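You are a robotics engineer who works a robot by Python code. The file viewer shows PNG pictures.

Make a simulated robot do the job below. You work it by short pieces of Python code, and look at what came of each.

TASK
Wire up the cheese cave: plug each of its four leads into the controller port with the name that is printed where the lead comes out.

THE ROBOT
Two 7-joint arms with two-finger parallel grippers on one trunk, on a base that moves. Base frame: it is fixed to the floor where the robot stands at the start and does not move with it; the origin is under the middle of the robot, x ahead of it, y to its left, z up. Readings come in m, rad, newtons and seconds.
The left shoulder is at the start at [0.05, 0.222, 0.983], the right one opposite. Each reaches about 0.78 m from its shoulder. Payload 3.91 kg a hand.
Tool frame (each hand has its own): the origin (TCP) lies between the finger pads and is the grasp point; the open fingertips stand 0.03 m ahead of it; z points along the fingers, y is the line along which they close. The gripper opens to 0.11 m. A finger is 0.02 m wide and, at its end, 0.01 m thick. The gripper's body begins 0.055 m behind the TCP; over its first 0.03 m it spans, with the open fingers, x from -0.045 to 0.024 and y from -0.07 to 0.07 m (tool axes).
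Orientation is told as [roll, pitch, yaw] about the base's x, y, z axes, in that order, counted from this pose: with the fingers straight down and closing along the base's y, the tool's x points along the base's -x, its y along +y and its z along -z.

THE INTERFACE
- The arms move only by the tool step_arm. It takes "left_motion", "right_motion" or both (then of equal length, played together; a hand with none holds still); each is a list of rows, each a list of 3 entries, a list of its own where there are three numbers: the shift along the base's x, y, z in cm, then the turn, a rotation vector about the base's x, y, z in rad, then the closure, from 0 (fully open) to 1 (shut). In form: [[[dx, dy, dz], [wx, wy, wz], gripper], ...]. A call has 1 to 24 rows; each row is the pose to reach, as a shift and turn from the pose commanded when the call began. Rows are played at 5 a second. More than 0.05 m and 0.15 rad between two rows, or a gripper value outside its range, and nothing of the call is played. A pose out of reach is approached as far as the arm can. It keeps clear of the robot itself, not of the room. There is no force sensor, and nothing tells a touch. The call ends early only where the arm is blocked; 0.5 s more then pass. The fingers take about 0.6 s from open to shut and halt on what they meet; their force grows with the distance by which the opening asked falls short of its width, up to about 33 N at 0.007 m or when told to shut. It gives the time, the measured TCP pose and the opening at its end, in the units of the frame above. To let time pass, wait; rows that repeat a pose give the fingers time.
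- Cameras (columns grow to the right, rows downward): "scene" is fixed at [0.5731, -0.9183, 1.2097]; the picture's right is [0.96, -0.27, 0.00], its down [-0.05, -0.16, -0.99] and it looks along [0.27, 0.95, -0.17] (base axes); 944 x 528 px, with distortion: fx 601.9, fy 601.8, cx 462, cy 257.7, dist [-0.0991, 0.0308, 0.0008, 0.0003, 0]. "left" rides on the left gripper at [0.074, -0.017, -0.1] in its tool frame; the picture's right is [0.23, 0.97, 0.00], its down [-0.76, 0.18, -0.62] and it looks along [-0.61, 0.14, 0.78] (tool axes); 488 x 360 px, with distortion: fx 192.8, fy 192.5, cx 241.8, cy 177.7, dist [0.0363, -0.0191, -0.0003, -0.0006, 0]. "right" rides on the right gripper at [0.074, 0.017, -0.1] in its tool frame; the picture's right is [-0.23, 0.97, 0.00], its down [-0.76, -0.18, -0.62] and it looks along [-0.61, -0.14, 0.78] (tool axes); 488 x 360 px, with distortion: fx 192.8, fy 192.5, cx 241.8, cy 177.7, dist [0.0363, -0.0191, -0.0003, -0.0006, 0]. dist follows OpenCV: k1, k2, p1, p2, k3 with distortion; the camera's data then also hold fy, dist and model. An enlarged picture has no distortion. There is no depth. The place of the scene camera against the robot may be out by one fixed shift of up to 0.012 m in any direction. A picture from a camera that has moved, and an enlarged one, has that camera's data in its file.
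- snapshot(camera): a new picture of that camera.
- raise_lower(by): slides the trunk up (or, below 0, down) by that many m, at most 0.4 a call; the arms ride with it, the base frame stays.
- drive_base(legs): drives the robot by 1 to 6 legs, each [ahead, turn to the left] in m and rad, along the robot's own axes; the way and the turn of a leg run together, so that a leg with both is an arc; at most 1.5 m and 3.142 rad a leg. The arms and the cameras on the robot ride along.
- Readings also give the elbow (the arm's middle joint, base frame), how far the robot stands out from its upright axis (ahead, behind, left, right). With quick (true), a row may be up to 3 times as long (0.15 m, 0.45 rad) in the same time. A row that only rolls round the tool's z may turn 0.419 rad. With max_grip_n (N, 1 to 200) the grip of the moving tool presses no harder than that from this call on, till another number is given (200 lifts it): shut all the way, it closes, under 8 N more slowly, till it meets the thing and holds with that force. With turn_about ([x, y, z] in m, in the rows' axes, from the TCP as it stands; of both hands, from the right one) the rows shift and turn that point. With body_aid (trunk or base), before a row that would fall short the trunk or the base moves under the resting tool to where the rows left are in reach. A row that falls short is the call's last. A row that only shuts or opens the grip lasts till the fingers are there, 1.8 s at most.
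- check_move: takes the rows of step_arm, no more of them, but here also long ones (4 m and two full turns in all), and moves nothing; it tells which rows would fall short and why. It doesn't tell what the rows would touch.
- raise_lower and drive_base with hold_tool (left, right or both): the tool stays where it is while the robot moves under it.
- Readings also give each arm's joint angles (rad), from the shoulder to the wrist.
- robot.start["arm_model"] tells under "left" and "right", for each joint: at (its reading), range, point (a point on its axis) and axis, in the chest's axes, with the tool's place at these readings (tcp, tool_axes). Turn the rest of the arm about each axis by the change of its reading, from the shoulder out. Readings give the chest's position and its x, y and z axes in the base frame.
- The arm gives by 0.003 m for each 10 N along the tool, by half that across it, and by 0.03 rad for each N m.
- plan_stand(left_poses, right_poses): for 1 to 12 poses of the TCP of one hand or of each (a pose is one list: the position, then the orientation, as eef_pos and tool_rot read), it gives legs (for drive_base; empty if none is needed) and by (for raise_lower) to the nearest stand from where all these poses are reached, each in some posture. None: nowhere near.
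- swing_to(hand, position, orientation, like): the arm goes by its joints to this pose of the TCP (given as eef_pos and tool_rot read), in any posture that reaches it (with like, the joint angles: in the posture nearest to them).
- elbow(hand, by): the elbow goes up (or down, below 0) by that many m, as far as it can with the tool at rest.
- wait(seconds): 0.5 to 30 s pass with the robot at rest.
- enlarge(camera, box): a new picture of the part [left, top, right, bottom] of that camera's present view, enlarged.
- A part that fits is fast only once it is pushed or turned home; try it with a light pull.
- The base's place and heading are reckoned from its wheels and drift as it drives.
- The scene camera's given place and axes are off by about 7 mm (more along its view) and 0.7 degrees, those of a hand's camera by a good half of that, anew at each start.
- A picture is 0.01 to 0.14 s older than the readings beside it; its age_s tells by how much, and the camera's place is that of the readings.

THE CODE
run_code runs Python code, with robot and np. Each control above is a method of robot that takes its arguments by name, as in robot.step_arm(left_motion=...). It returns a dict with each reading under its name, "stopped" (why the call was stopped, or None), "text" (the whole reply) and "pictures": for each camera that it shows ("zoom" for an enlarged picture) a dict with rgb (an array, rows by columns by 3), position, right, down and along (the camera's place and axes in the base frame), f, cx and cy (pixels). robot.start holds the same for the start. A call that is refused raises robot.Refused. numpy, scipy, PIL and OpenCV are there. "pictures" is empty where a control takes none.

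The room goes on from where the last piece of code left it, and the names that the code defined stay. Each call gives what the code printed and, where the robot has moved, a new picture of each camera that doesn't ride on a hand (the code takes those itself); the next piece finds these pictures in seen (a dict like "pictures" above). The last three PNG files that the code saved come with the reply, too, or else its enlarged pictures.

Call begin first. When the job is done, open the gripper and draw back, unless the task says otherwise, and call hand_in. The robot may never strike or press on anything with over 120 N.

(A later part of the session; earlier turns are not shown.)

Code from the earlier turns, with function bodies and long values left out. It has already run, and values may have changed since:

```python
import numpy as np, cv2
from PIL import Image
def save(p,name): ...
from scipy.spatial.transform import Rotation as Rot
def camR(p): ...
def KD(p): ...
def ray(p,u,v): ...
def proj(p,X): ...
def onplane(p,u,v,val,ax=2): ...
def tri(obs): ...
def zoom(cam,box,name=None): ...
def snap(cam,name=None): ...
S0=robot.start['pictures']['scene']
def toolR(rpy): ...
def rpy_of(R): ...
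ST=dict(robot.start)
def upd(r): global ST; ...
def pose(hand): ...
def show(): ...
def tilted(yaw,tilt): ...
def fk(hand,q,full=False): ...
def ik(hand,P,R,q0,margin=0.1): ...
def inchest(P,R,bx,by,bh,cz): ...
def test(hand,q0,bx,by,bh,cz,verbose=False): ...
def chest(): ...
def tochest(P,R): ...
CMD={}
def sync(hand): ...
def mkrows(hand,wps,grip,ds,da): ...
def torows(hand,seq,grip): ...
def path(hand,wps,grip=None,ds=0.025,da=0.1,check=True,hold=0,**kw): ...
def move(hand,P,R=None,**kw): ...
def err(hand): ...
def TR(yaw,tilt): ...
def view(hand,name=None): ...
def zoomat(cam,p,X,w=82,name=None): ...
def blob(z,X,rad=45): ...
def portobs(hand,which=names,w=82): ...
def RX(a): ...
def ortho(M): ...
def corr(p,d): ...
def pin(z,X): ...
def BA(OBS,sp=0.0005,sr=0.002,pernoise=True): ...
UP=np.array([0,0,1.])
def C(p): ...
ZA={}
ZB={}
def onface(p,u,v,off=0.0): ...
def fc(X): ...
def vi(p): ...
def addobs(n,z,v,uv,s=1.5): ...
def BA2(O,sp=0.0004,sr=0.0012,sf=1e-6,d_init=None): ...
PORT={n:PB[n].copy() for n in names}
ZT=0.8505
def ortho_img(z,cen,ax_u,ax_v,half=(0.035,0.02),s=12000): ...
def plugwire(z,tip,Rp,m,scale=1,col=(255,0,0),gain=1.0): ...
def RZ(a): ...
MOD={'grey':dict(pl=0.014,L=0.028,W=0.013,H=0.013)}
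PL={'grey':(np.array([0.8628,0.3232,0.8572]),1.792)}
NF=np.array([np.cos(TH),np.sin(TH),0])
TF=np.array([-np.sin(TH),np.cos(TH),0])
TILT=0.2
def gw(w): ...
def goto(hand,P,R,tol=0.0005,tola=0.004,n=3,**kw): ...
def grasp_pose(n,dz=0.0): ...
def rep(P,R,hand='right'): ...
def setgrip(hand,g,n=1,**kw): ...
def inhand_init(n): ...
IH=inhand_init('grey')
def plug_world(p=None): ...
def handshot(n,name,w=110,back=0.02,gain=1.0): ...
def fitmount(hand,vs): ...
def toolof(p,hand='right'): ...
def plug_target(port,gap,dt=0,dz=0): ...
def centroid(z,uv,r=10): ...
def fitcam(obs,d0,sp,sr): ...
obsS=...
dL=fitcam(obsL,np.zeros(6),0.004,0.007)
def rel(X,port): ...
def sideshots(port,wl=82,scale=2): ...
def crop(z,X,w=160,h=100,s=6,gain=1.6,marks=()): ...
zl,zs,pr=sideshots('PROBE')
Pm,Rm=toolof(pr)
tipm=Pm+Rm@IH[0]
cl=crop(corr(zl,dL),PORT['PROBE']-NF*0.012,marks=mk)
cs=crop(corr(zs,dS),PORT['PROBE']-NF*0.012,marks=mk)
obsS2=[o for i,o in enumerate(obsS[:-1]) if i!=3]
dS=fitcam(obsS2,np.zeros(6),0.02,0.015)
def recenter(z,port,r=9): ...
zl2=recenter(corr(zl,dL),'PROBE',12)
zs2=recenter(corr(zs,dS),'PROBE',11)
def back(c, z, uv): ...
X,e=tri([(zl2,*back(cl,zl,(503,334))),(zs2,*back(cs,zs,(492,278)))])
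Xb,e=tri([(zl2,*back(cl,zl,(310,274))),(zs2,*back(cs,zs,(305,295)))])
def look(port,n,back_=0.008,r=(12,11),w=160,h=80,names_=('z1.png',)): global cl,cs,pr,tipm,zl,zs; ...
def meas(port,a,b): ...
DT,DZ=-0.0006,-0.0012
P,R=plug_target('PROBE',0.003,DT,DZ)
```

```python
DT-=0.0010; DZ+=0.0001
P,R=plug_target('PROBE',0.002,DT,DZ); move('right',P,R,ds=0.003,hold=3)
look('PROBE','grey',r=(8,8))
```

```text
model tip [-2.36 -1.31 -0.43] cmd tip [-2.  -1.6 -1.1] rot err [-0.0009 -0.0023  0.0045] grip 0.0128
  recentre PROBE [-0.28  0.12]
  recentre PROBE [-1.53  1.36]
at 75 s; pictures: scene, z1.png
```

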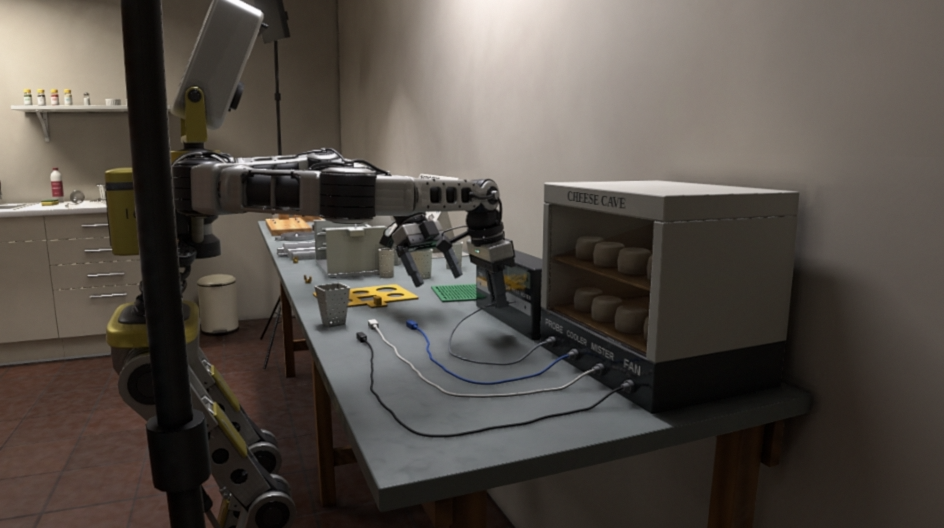

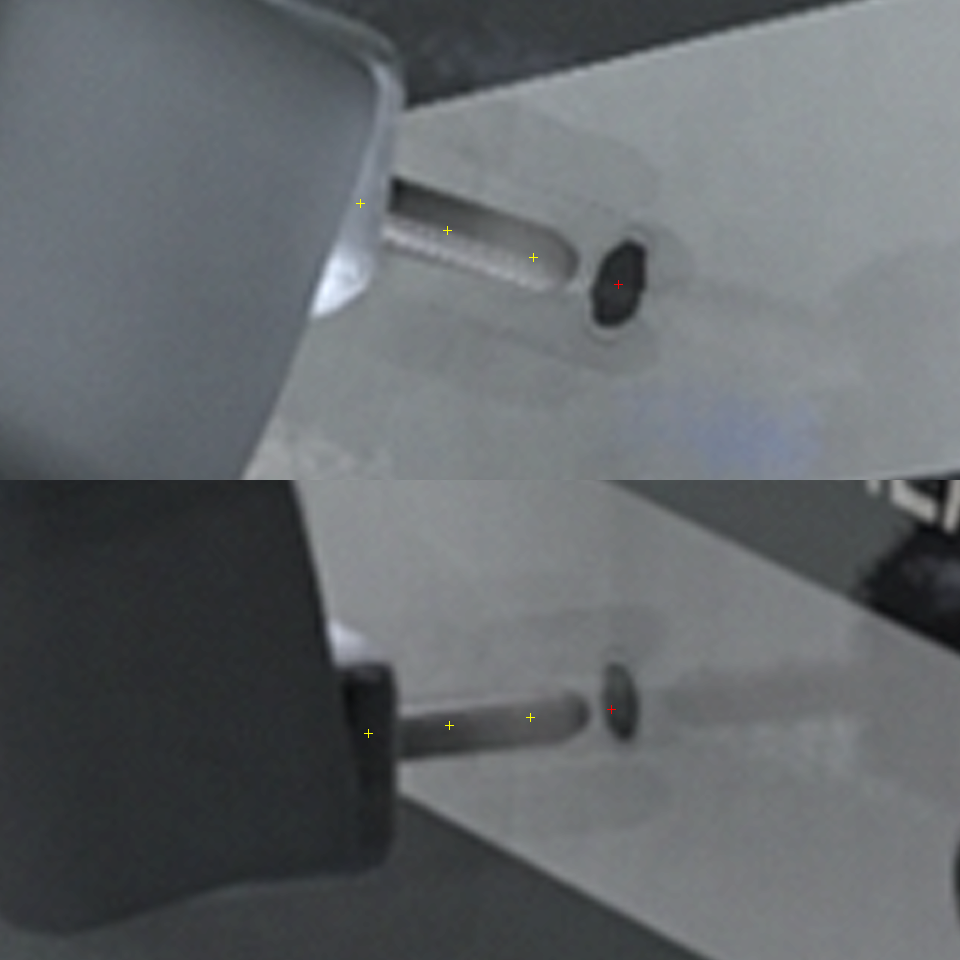

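```python
DT+=0.0003; DZ+=0.0003
P,R=plug_target('PROBE',0.0015,DT,DZ); move('right',P,R,hold=2)
P,R=plug_target('PROBE',-0.005,DT,DZ); move('right',P,R,ds=0.001,hold=3)
look('PROBE','grey',r=None)
print('heater',centroid(zs,pin(corr(zs,dS),PORT['HEATER']),13)-pin(corr(zs,dS),PORT['HEATER']))
```

```text
model tip [ 4.77 -0.38 -0.29] cmd tip [ 5.  -1.3 -0.8] rot err [ 0.0022 -0.0004  0.0062] grip 0.0128
heater [0.2933 0.4689]
at 78 s; pictures: scene, z1.png
```

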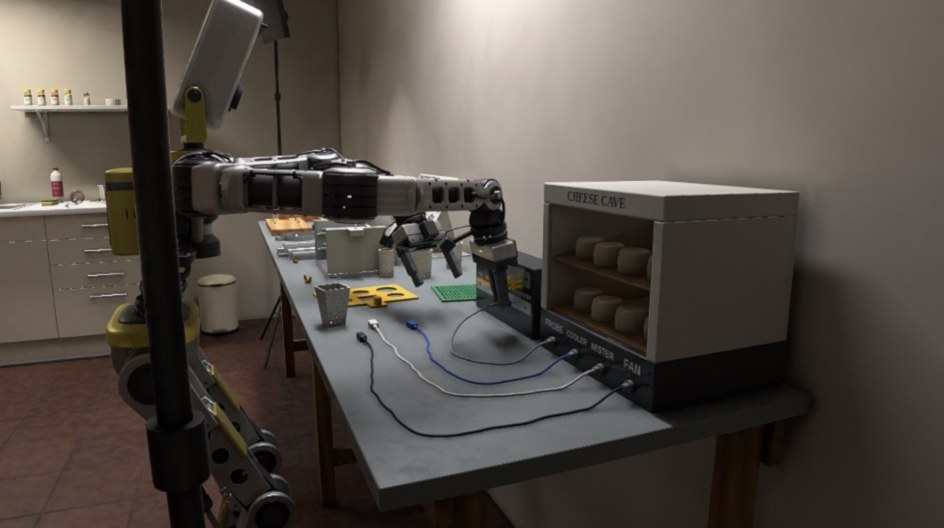

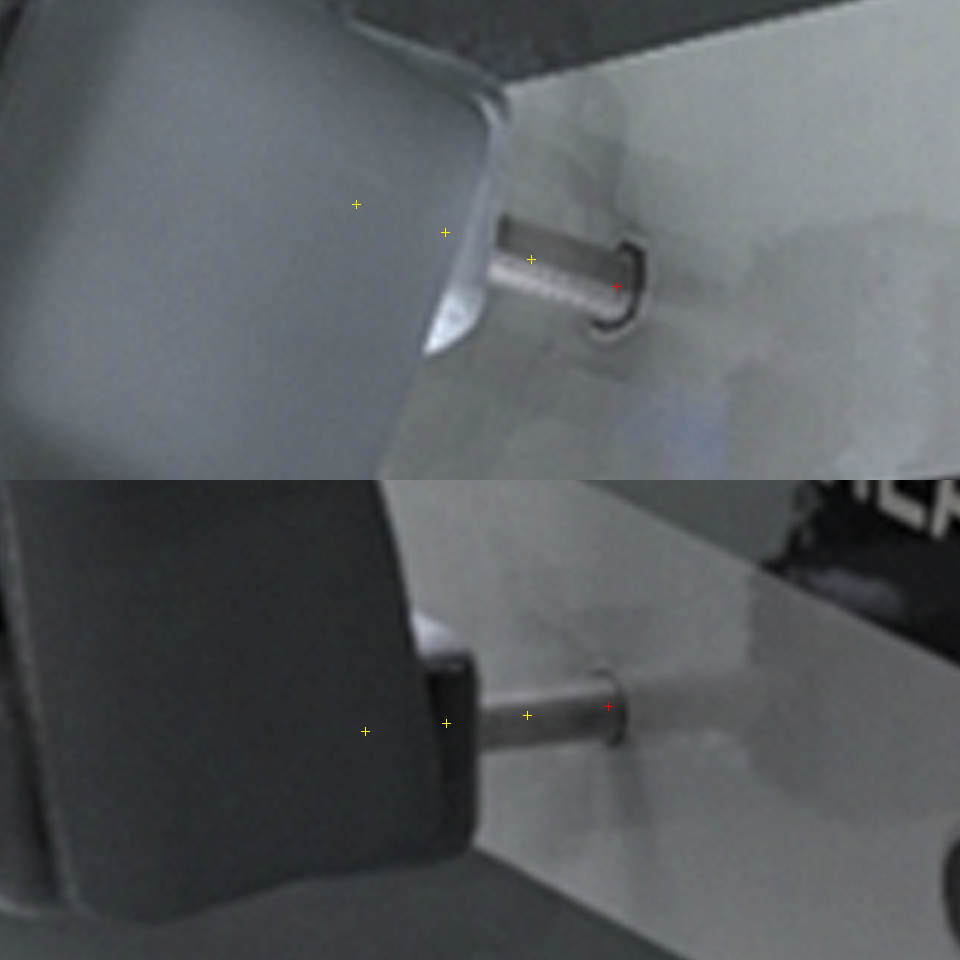

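```python
def ctrlshift(n='HEATER',r=13):
    u=pin(corr(zs,dS),PORT[n]); c=centroid(zs,u,r); print('controller shift px',n,None if c is None else (c-u).round(2))
P,R=plug_target('PROBE',-0.0145,DT,DZ); move('right',P,R,ds=0.001,hold=3)
look('PROBE','grey',r=None); ctrlshift(); save(zs,'z2.png')
```

```text
model tip [11.59 -0.43  0.21] cmd tip [14.5 -1.3 -0.8] rot err [0.0011 0.0089 0.0068] grip 0.0128
controller shift px HEATER [0.28 0.42]
at 82 s; pictures: scene, z1.png, z2.png
```

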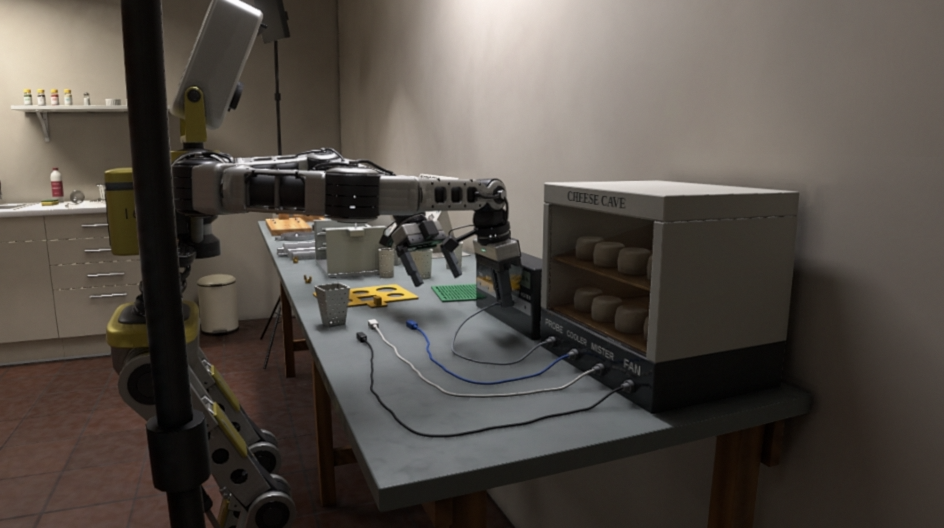

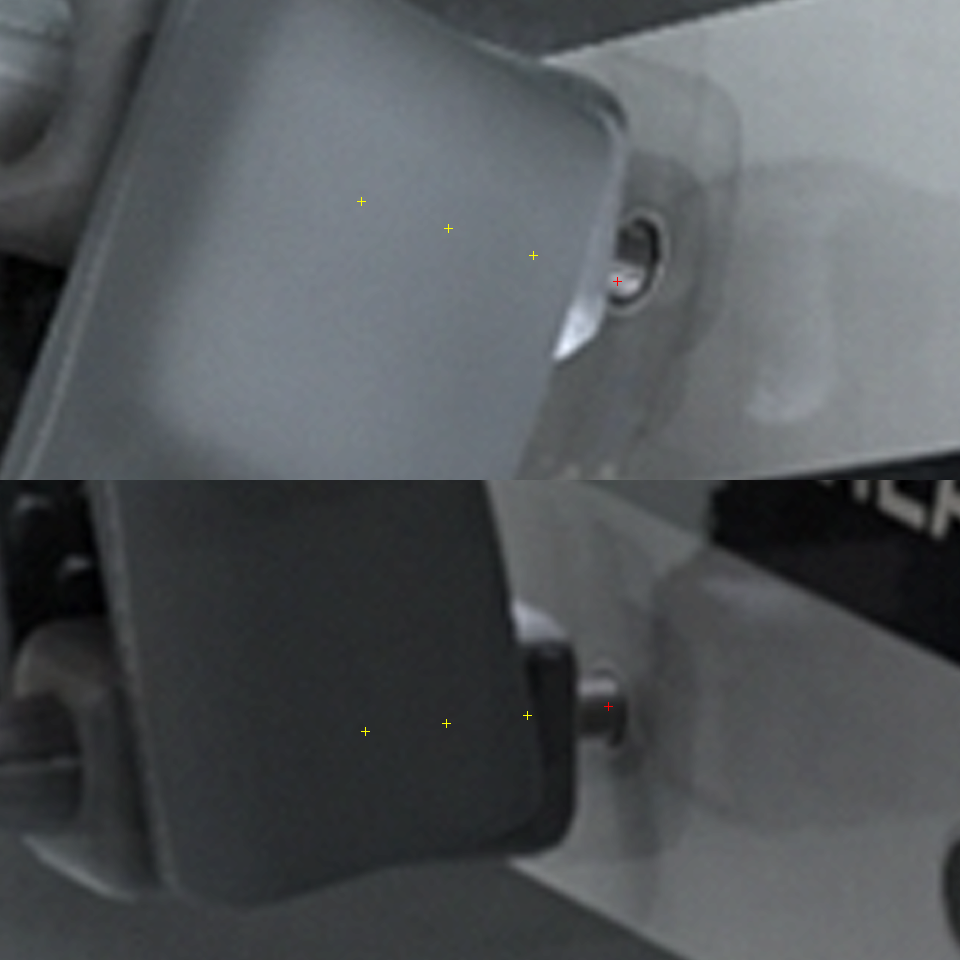

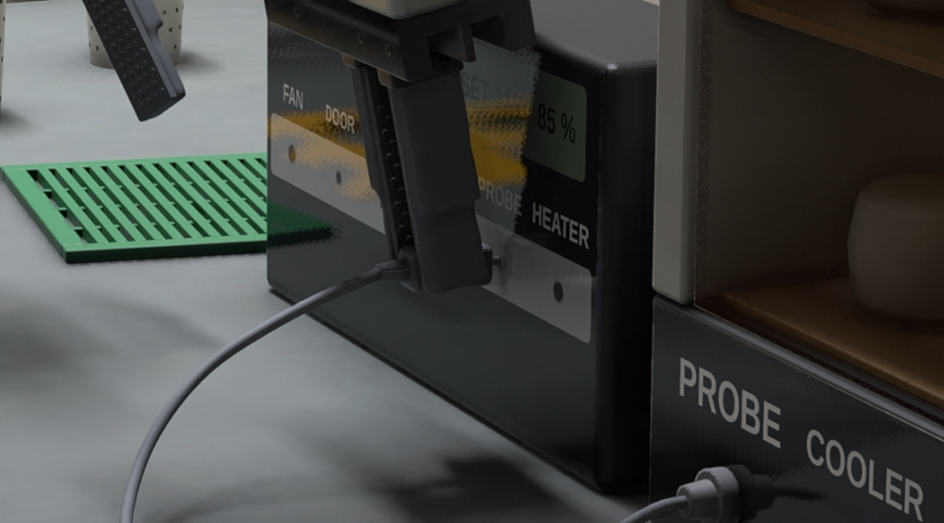

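```python
def pushto(port,depth,ds=0.0007):
    P,R=plug_target(port,-depth,DT,DZ); move('right',P,R,ds=ds,hold=2)
    pr=snap('right'); Pm,Rm=toolof(pr); print('cmd',round(depth*1000,1),'tip',rel(Pm+Rm@IH[0],port).round(2),'rot',Rot.from_matrix(Rm@R.T).as_rotvec())
pushto('PROBE',0.016); pushto('PROBE',0.0175)
look('PROBE','grey',r=None); ctrlshift()
```

```text
cmd 16.0 tip [12.   -0.73  1.32] rot [-0.0027  0.012   0.0027]
cmd 17.5 tip [14.38  0.59  0.19] rot [0.0004 0.0091 0.0044]
model tip [14.41  0.59  0.23] cmd tip [17.5 -1.3 -0.8] rot err [0.0005 0.0088 0.0043] grip 0.0128
controller shift px HEATER [0.29 0.43]
at 84 s; pictures: scene, z1.png
```

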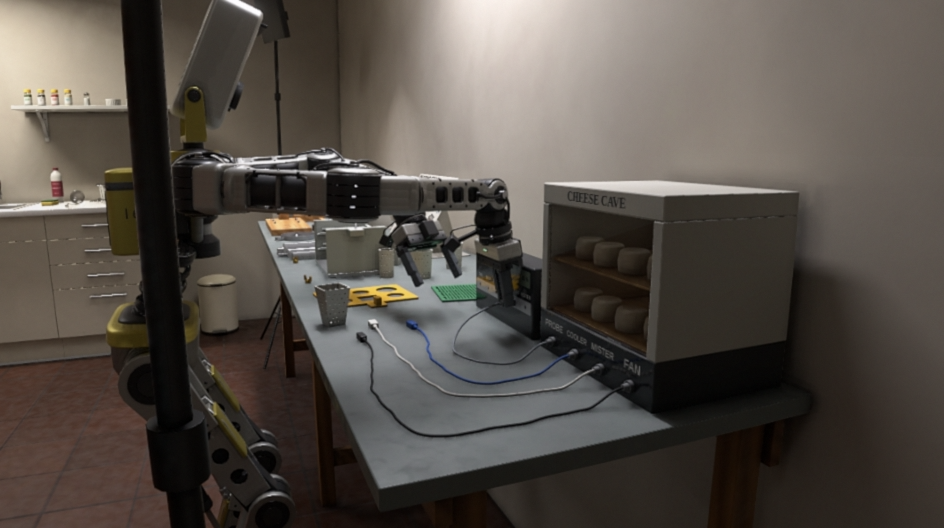

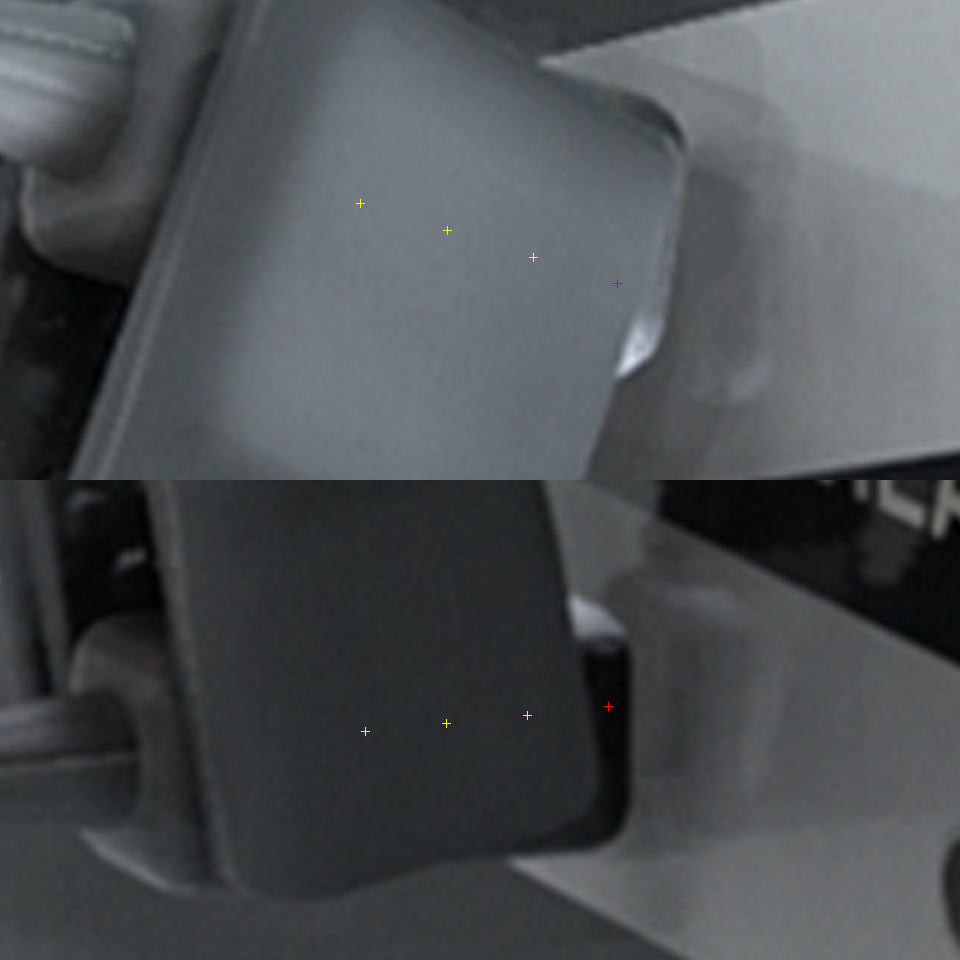

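```python
cs_prev=cs
pushto('PROBE',0.0195)
look('PROBE','grey',r=None); ctrlshift()
def edge(c,row,x0,x1):
    g=c['rgb'].astype(float).mean(2)[row-15:row+15].mean(0); d=np.gradient(g); return x0+np.argmax(np.abs(d[x0:x1]))
print(edge(cs_prev,270,610,680),edge(cs,270,610,680))
```

```text
cmd 19.5 tip [15.43 -0.24 -0.39] rot [0.0012 0.0089 0.0066]
model tip [15.42 -0.26 -0.3 ] cmd tip [19.5 -1.3 -0.8] rot err [0.0011 0.009  0.0065] grip 0.0128
controller shift px HEATER [0.29 0.42]
631 647
at 86 s; pictures: scene, z1.png
```

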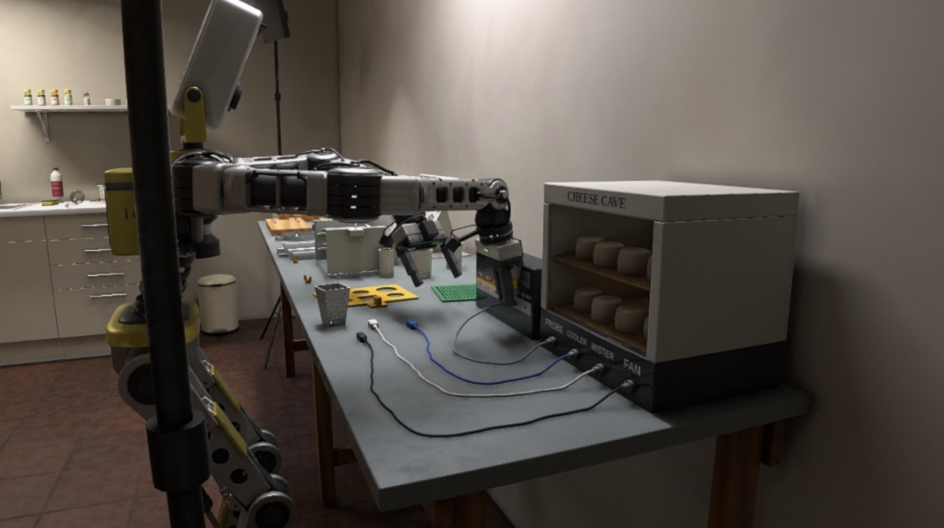

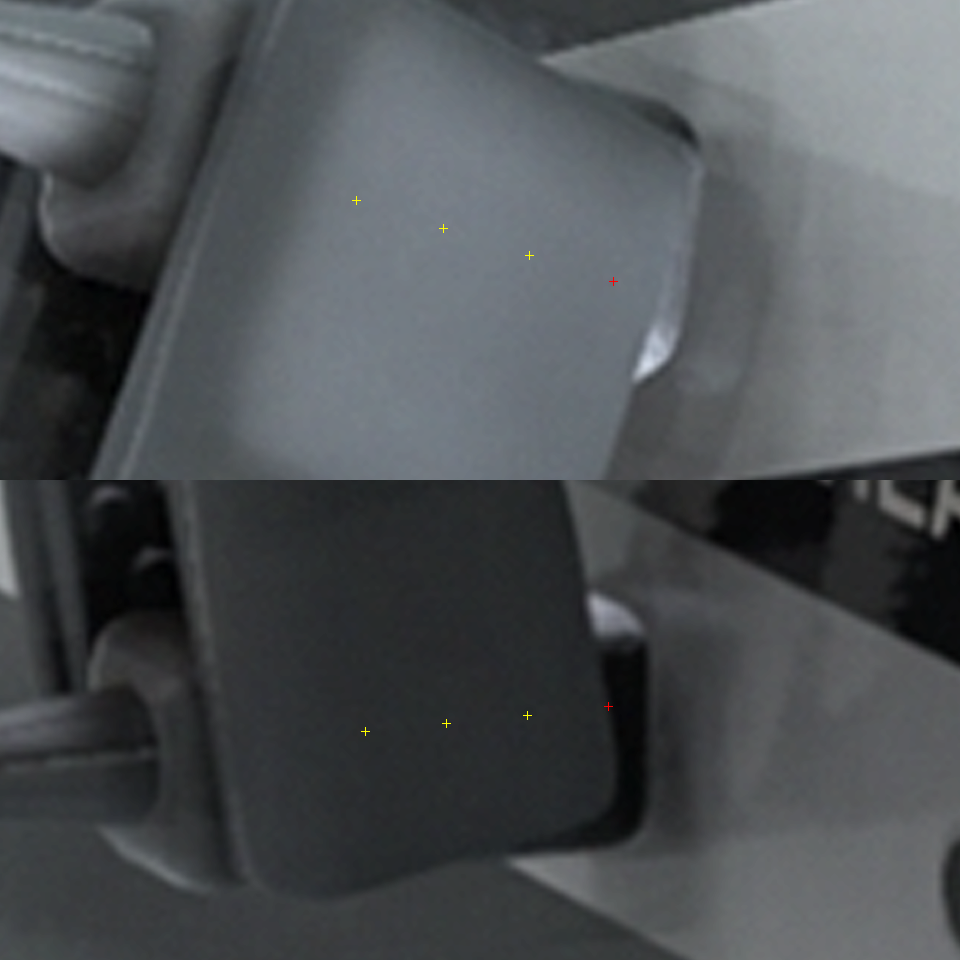

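```python
def sedge(port,row=270,x0=560,x1=720):
    zs_=zoomat('scene',corr(S0,dS),PORT[port]-NF*0.01,157); c=crop(corr(zs_,dS),PORT[port]-NF*0.008,160,80)
    return c
def grad_edge(c,row,x0,x1):
    g=c['rgb'].astype(float).mean(2)[row-15:row+15].mean(0); d=np.gradient(g); return x0+int(np.argmax(d[x0:x1]))
for dpt in (0.021,0.0155,0.014):
    pushto('PROBE',dpt,ds=0.001); c=sedge('PROBE'); print('edge',grad_edge(c,270,600,700))
look('PROBE','grey',r=None); ctrlshift()
```

```text
cmd 21.0 tip [15.1   0.01 -0.25] rot [-0.0003  0.0156  0.0041]
edge 647
cmd 15.5 tip [14.96 -0.91  1.08] rot [0.     0.0015 0.0036]
edge 647
cmd 14.0 tip [16.28 -0.16  0.73] rot [ 0.0036 -0.0043  0.0044]
edge 648
model tip [16.31 -0.21  0.67] cmd tip [14.  -1.3 -0.8] rot err [ 0.004  -0.0047  0.0044] grip 0.0128
controller shift px HEATER [0.29 0.45]
at 90 s; pictures: scene, z1.png
```

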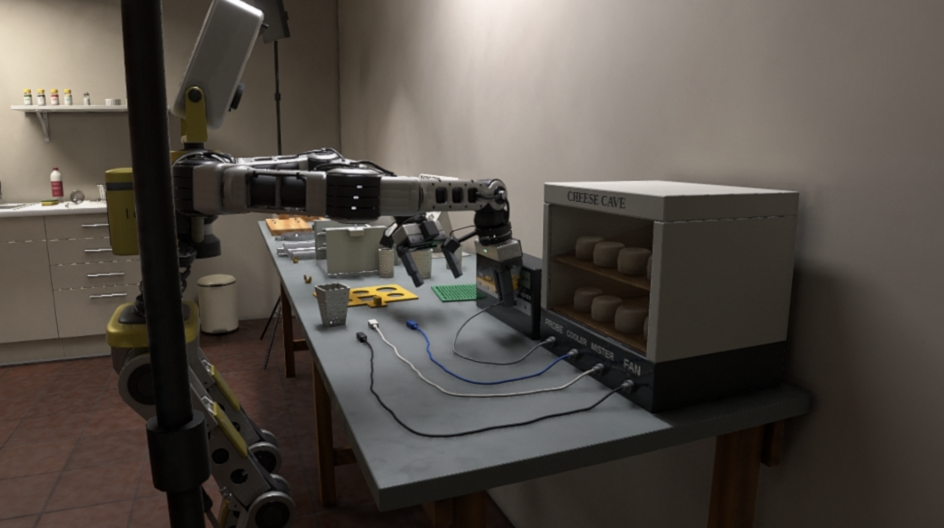

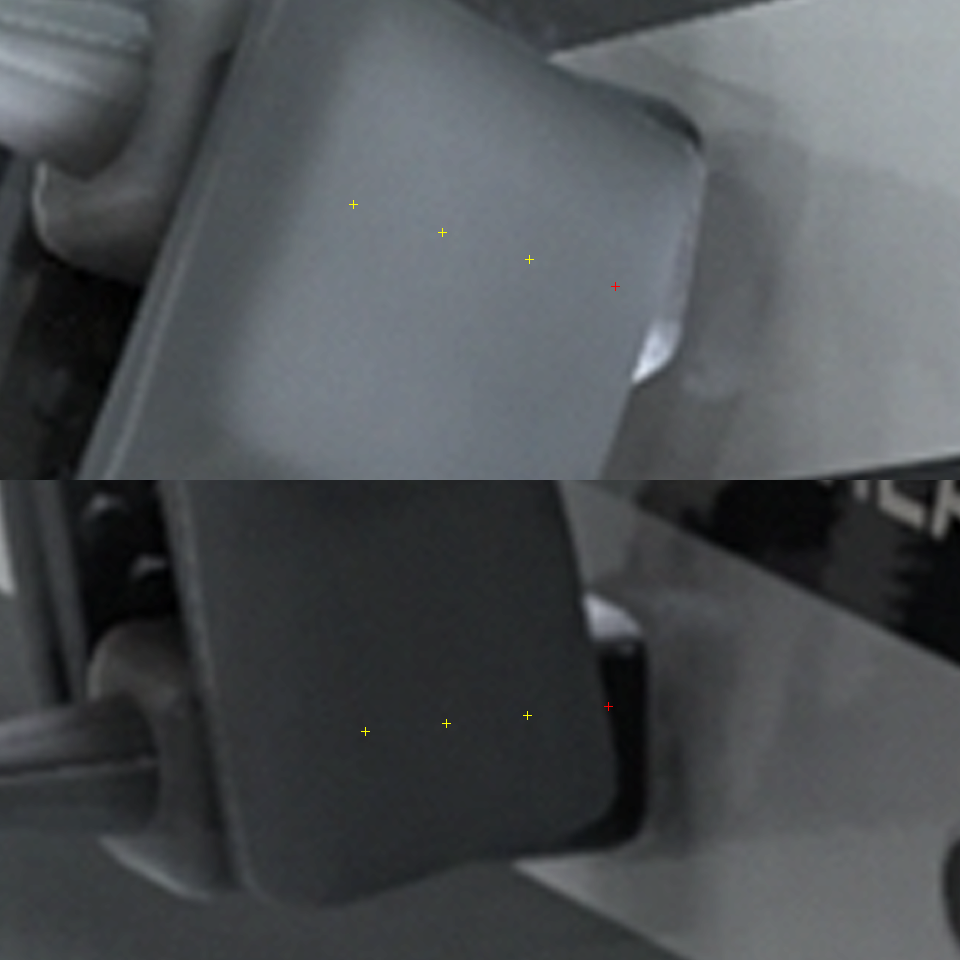

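```python
pushto('PROBE',0.0155,ds=0.001)
setgrip('right',gw(0.026),3); print(ST['right_grip_width'])
P,R=CMD['right']; move('right',P-R[:,2]*0.035-NF*0.002,ds=0.007,hold=2)
c=sedge('PROBE'); print('edge',grad_edge(c,270,600,700))
pl=view('left'); zl=zoomat('left',corr(pl,dL),PORT['PROBE']-NF*0.015,82,'z1.png'); zs=zoomat('scene',corr(S0,dS),PORT['PROBE']-NF*0.01,157,'z2.png')
```

```text
cmd 15.5 tip [16.28 -0.18  0.69] rot [ 0.0025 -0.0025  0.0036]
0.0256
edge 677
at 94 s; pictures: scene, z1.png, z2.png
```

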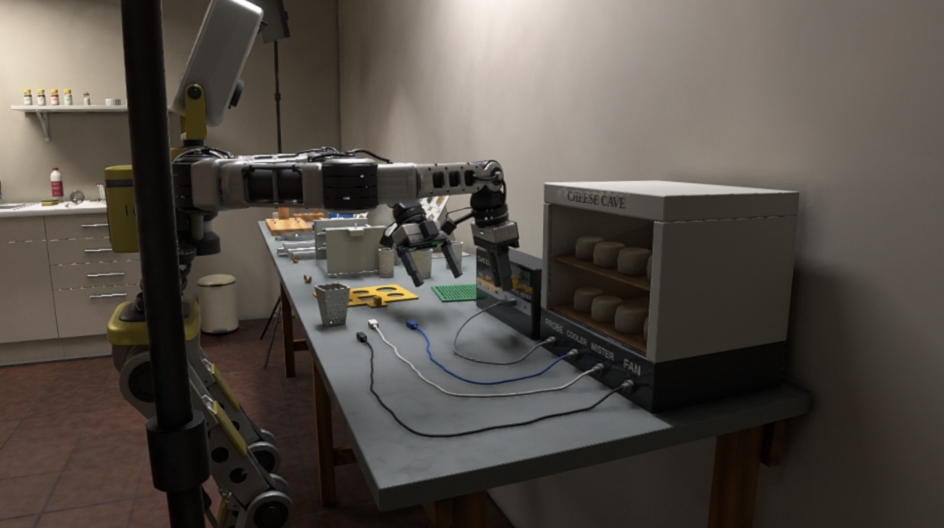

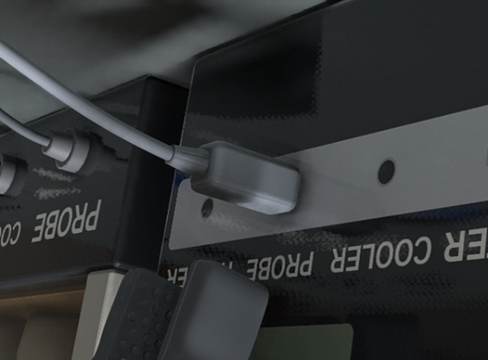

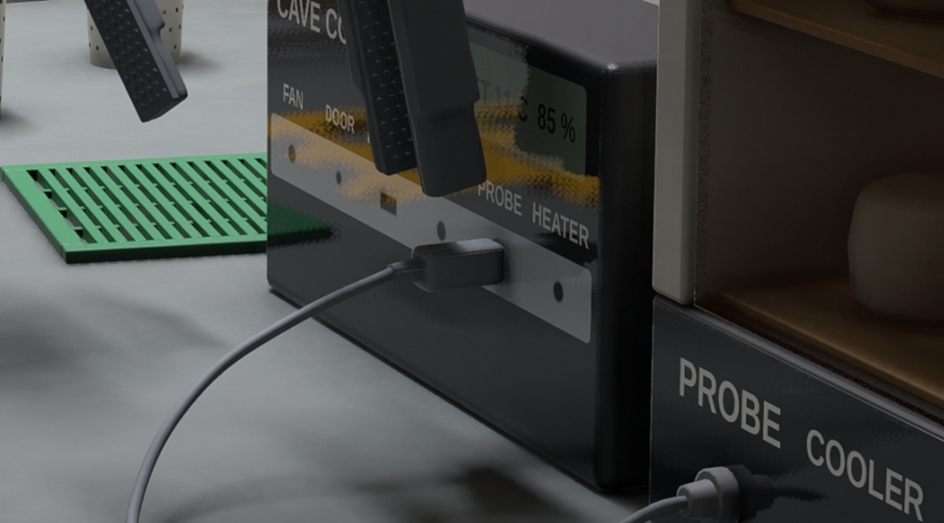

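```python
LVIEW=(CMD['left'][0].copy(),CMD['left'][1].copy())
path('left',[([0.85,0.42,1.02],TR(-1.0,0.6)),([0.82,0.55,1.08],TR(-1.0,0.6))],hold=1)
def axis_from(z,tipuv,reluv,zz):
    a=onplane(C(z),*tipuv,zz); b=onplane(C(z),*reluv,zz); d=a-b; print(a,b,np.linalg.norm(d),np.arctan2(d[1],d[0])); return a,np.arctan2(d[1],d[0])
PL['blue']=axis_from(ZB['blue'],(306,262),(171,77),0.8578)
PL['black']=axis_from(ZB['black'],(274,317),(218,5),0.8578)
PL['white']=axis_from(ZB['white'],(266,251),(223,74),0.8578)
MOD['blue']=dict(pl=0.010,L=0.032,W=0.014,H=0.014); MOD['black']=dict(MOD['blue']); MOD['white']=dict(pl=0.011,L=0.03,W=0.018,H=0.014,pw=0.012,ph=0.0045)
def ov(n,z,**k): return plugwire(C(z),PL[n][0],RZ(PL[n][1]),MOD[n],**k)
Image.fromarray(np.vstack([np.hstack([ov('blue',ZA['blue']),ov('blue',ZB['blue'])]),np.hstack([ov('white',ZA['white']),ov('white',ZB['white'])]),np.hstack([ov('black',ZB['black']),0*ov('black',ZB['black'])])])).save('t.png')
P,R=grasp_pose('blue',0.09)
path('right',[([0.92,0.18,1.0],TR(0.1,TILT)),(P,R)],grip=gw(0.032),hold=2)
p=view('right','r.png')
```

```text
[0.7985 0.2717 0.8578] [0.8107 0.2244 0.8578] 0.0488329318796396 1.821977544131182
[0.6925 0.2166 0.8578] [0.7013 0.1687 0.8578] 0.0486994577932622 1.7531880092620544
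[0.7268 0.2964 0.8578] [0.7314 0.2485 0.8578] 0.04818660801932577 1.666858895770638
at 101 s; pictures: scene, t.png, r.png
```

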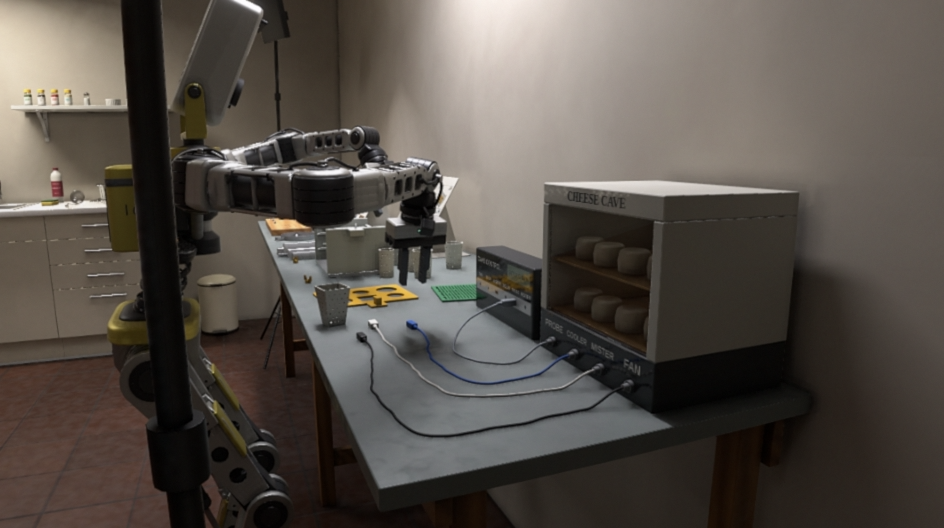

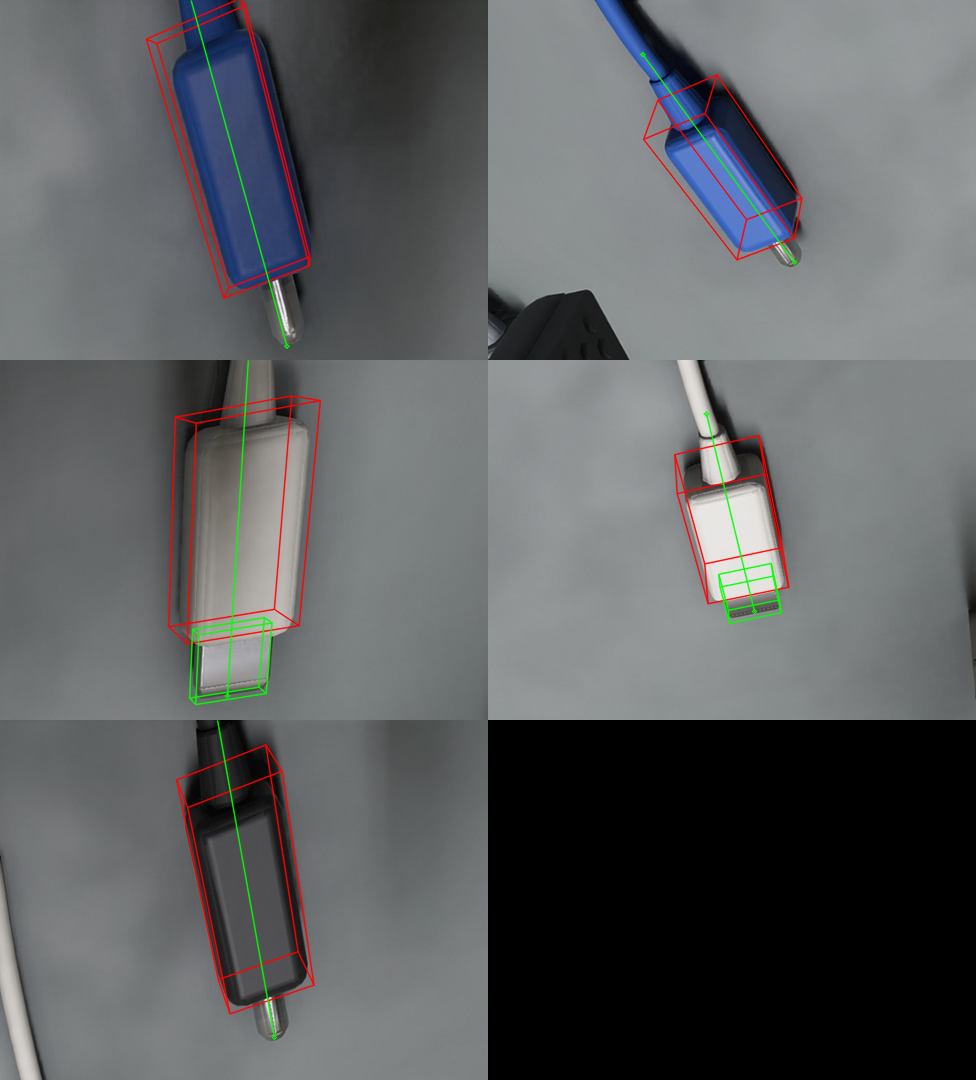

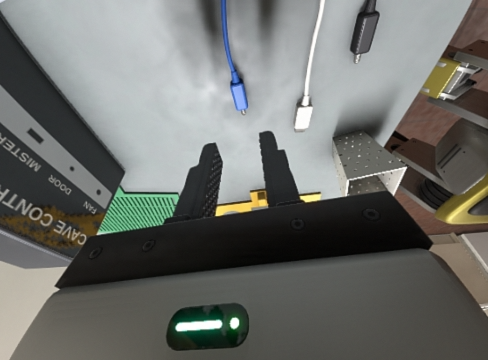

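```python
MOD['blue']=dict(pl=0.0095,L=0.0285,W=0.013,H=0.013); MOD['black']=dict(MOD['blue']); MOD['white']=dict(pl=0.0095,L=0.0285,W=0.017,H=0.013,pw=0.0115,ph=0.0045)
PL['blue']=(PL['blue'][0]+[-0.0003,0,-0.0005],1.81)
def grasp_pose(n,dz=0.0):
    tip,yaw=PL[n]; P=tip-RZ(yaw)@np.array([MOD[n]['pl']+0.0175+0.0053,0,0]); P[2]=ZT+0.0318+dz
    return P,TR(yaw,TILT)
def plugshot(n,name='z1.png',w=130,gain=1.3):
    upd(robot.wait(seconds=0.5))
    p=view('right'); z=zoomat('right',C(p),PL[n][0]-RZ(PL[n][1])@[0.022,0,0],w)
    Image.fromarray(plugwire(C(z),PL[n][0],RZ(PL[n][1]),MOD[n],2,gain=gain)).save(name)
    Pm,Rm=toolof(p); print('tool-cmd',((Pm-CMD['right'][0])*1000).round(1),'tip in tool',Rm.T@(PL[n][0]-Pm)); return z
P,R=grasp_pose('blue',0.022); move('right',P,R,ds=0.015,hold=2)
zb=plugshot('blue')
```

```text
tool-cmd [-0.6 -0.4  0.3] tip in tool [-0.0223 -0.0006  0.0529]
at 103 s; pictures: scene, z1.png
```

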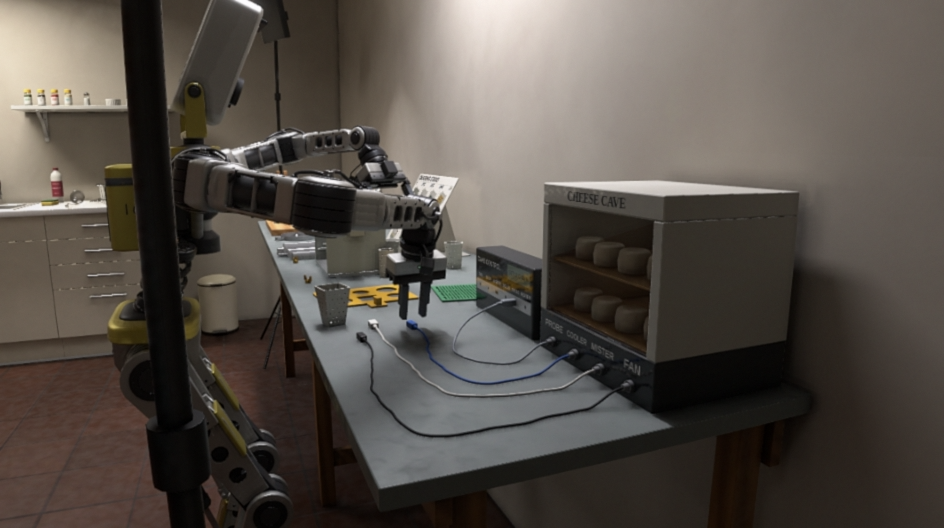

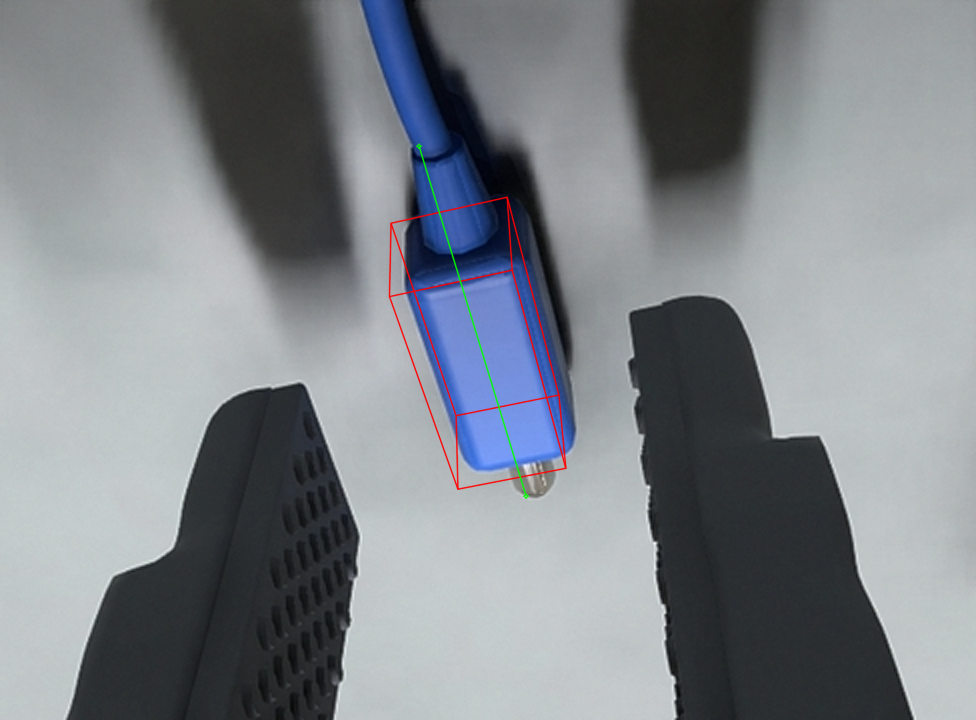

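```python
def shiftplug(n,dx,dy,dyaw=0):
    tip,yaw=PL[n]; PL[n]=(tip+RZ(yaw)@[dx,dy,0],yaw+dyaw)
def inhand_init(n):
    Pm,Rm=toolof(snap('right')); Pm=0.5*(Pm+CMD['right'][0]); Rm=CMD['right'][1]; tip,yaw=PL[n]
    t=Rm.T@(tip-Pm); t[1]=0
    ax=Rm.T@RZ(yaw)[:,0]; ax[1]=0; ax/=np.linalg.norm(ax); ay=np.array([0,1.,0])
    return t,np.array([ax,ay,np.cross(ax,ay)]).T
def handshot(n,name,w=110,back=0.02,gain=1.3):
    p=view('right'); Pm,Rm=toolof(p); tip,Rp=Pm+Rm@IH[0],Rm@IH[1]; z=zoomat('right',C(p),tip-Rp@[back,0,0],w)
    Image.fromarray(plugwire(C(z),tip,Rp,MOD[n],2,gain=gain)).save(name); return z
def pick(n):
    global IH
    P,R=grasp_pose(n); move('right',P,R,ds=0.005,hold=3)
    setgrip('right',gw(MOD[n]['W']+0.005),2); setgrip('right',1.0,4); print('grip',ST['right_grip_width'])
    IH=inhand_init(n); print(IH[0])
    move('right',CMD['right'][0]+[0,0,0.025],ds=0.007,hold=2); print('grip',ST['right_grip_width'])
shiftplug('blue',0,0.0012,0.01)
pick('blue'); handshot('blue','z1.png')
P,R=plug_target('COOLER',0.03)
P0=CMD['right'][0]
path('right',[(P0+[0,0.005,0.03],CMD['right'][1]),([0.87,0.25,0.945],TR(0.9,TILT)),(P,R)],ds=0.015,da=0.1,hold=3)
Zs=zoom('scene',[400,260,600,400],'z3.png')
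```

```text
grip 0.0128
[-0.0266  0.      0.0316]
grip 0.0127
at 113 s; pictures: scene, z1.png, z3.png
```

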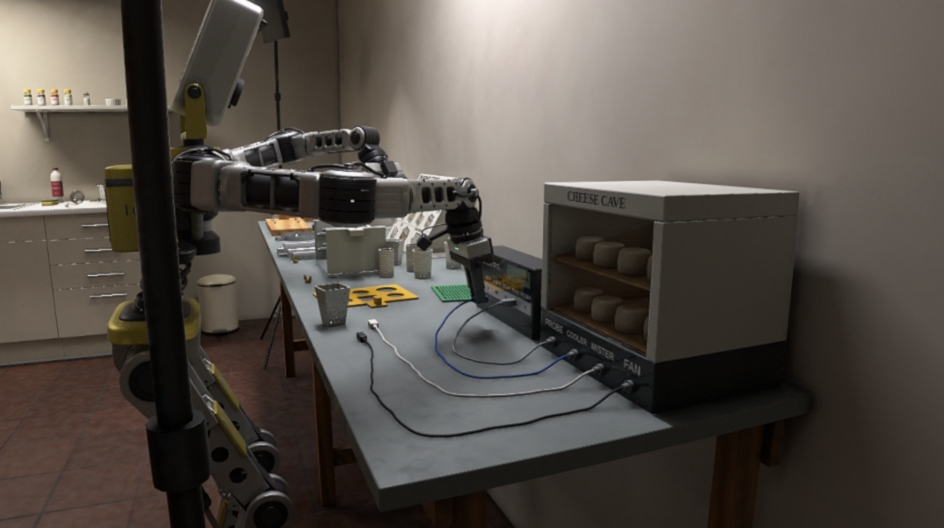

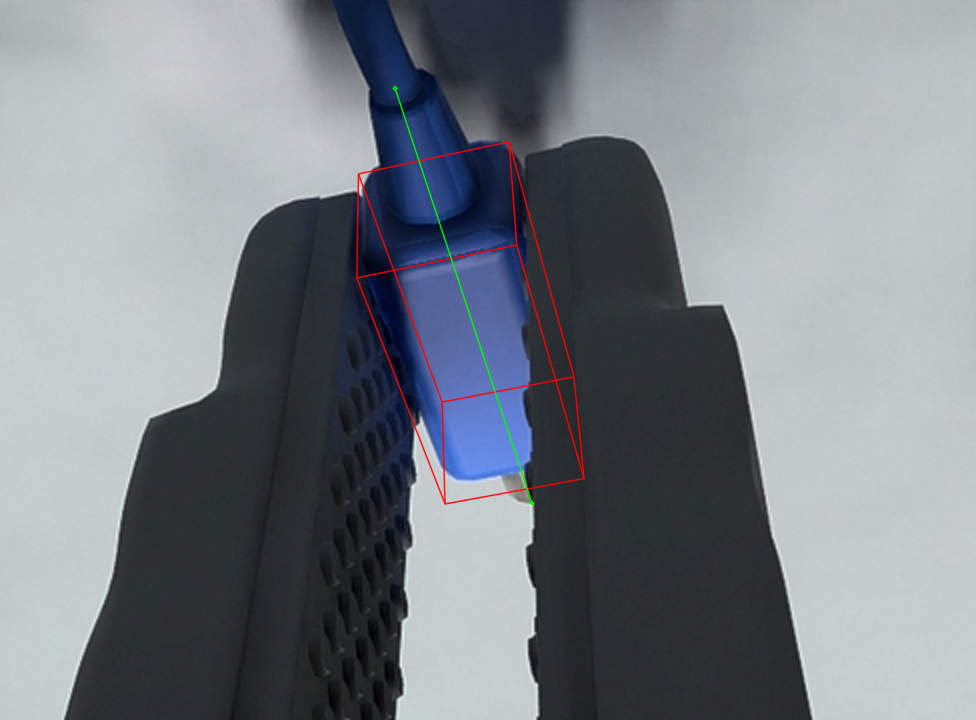

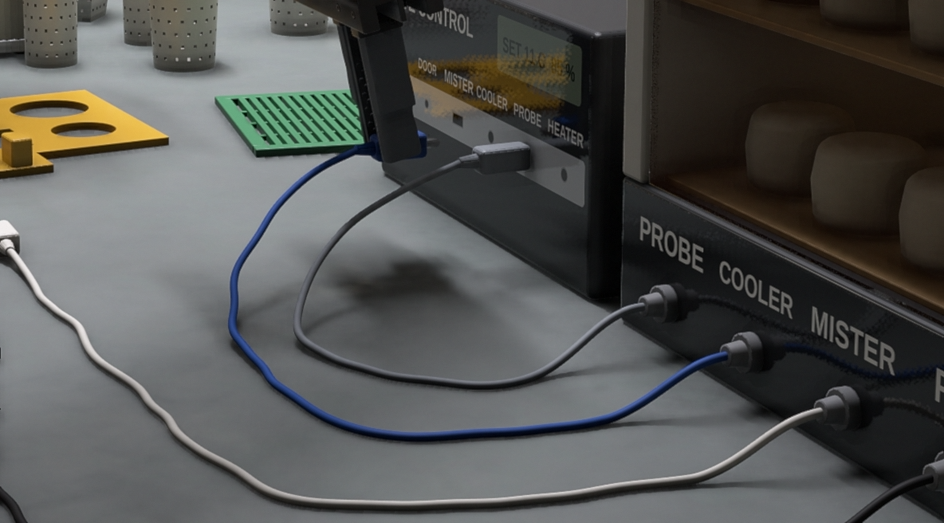

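```python
def leftview(port):
    P=LVIEW[0]+(PORT[port]-PORT['PROBE'])
    path('left',[(P+[-0.02,0.07,0.06],LVIEW[1]),(P,LVIEW[1])],hold=2)
leftview('COOLER')
DT,DZ=-0.0012,-0.0008
P,R=plug_target('COOLER',0.006,DT,DZ); move('right',P,R,ds=0.005,hold=3)
look('COOLER','blue',r=(15,12))
```

```text
model tip [-5.43 -1.24  0.38] cmd tip [-6.  -1.2 -0.8] rot err [ 0.0037  0.0003 -0.001 ] grip 0.0127
  recentre COOLER [ 3.97 -8.98]
  recentre COOLER [0.09 0.94]
at 118 s; pictures: scene, z1.png
```

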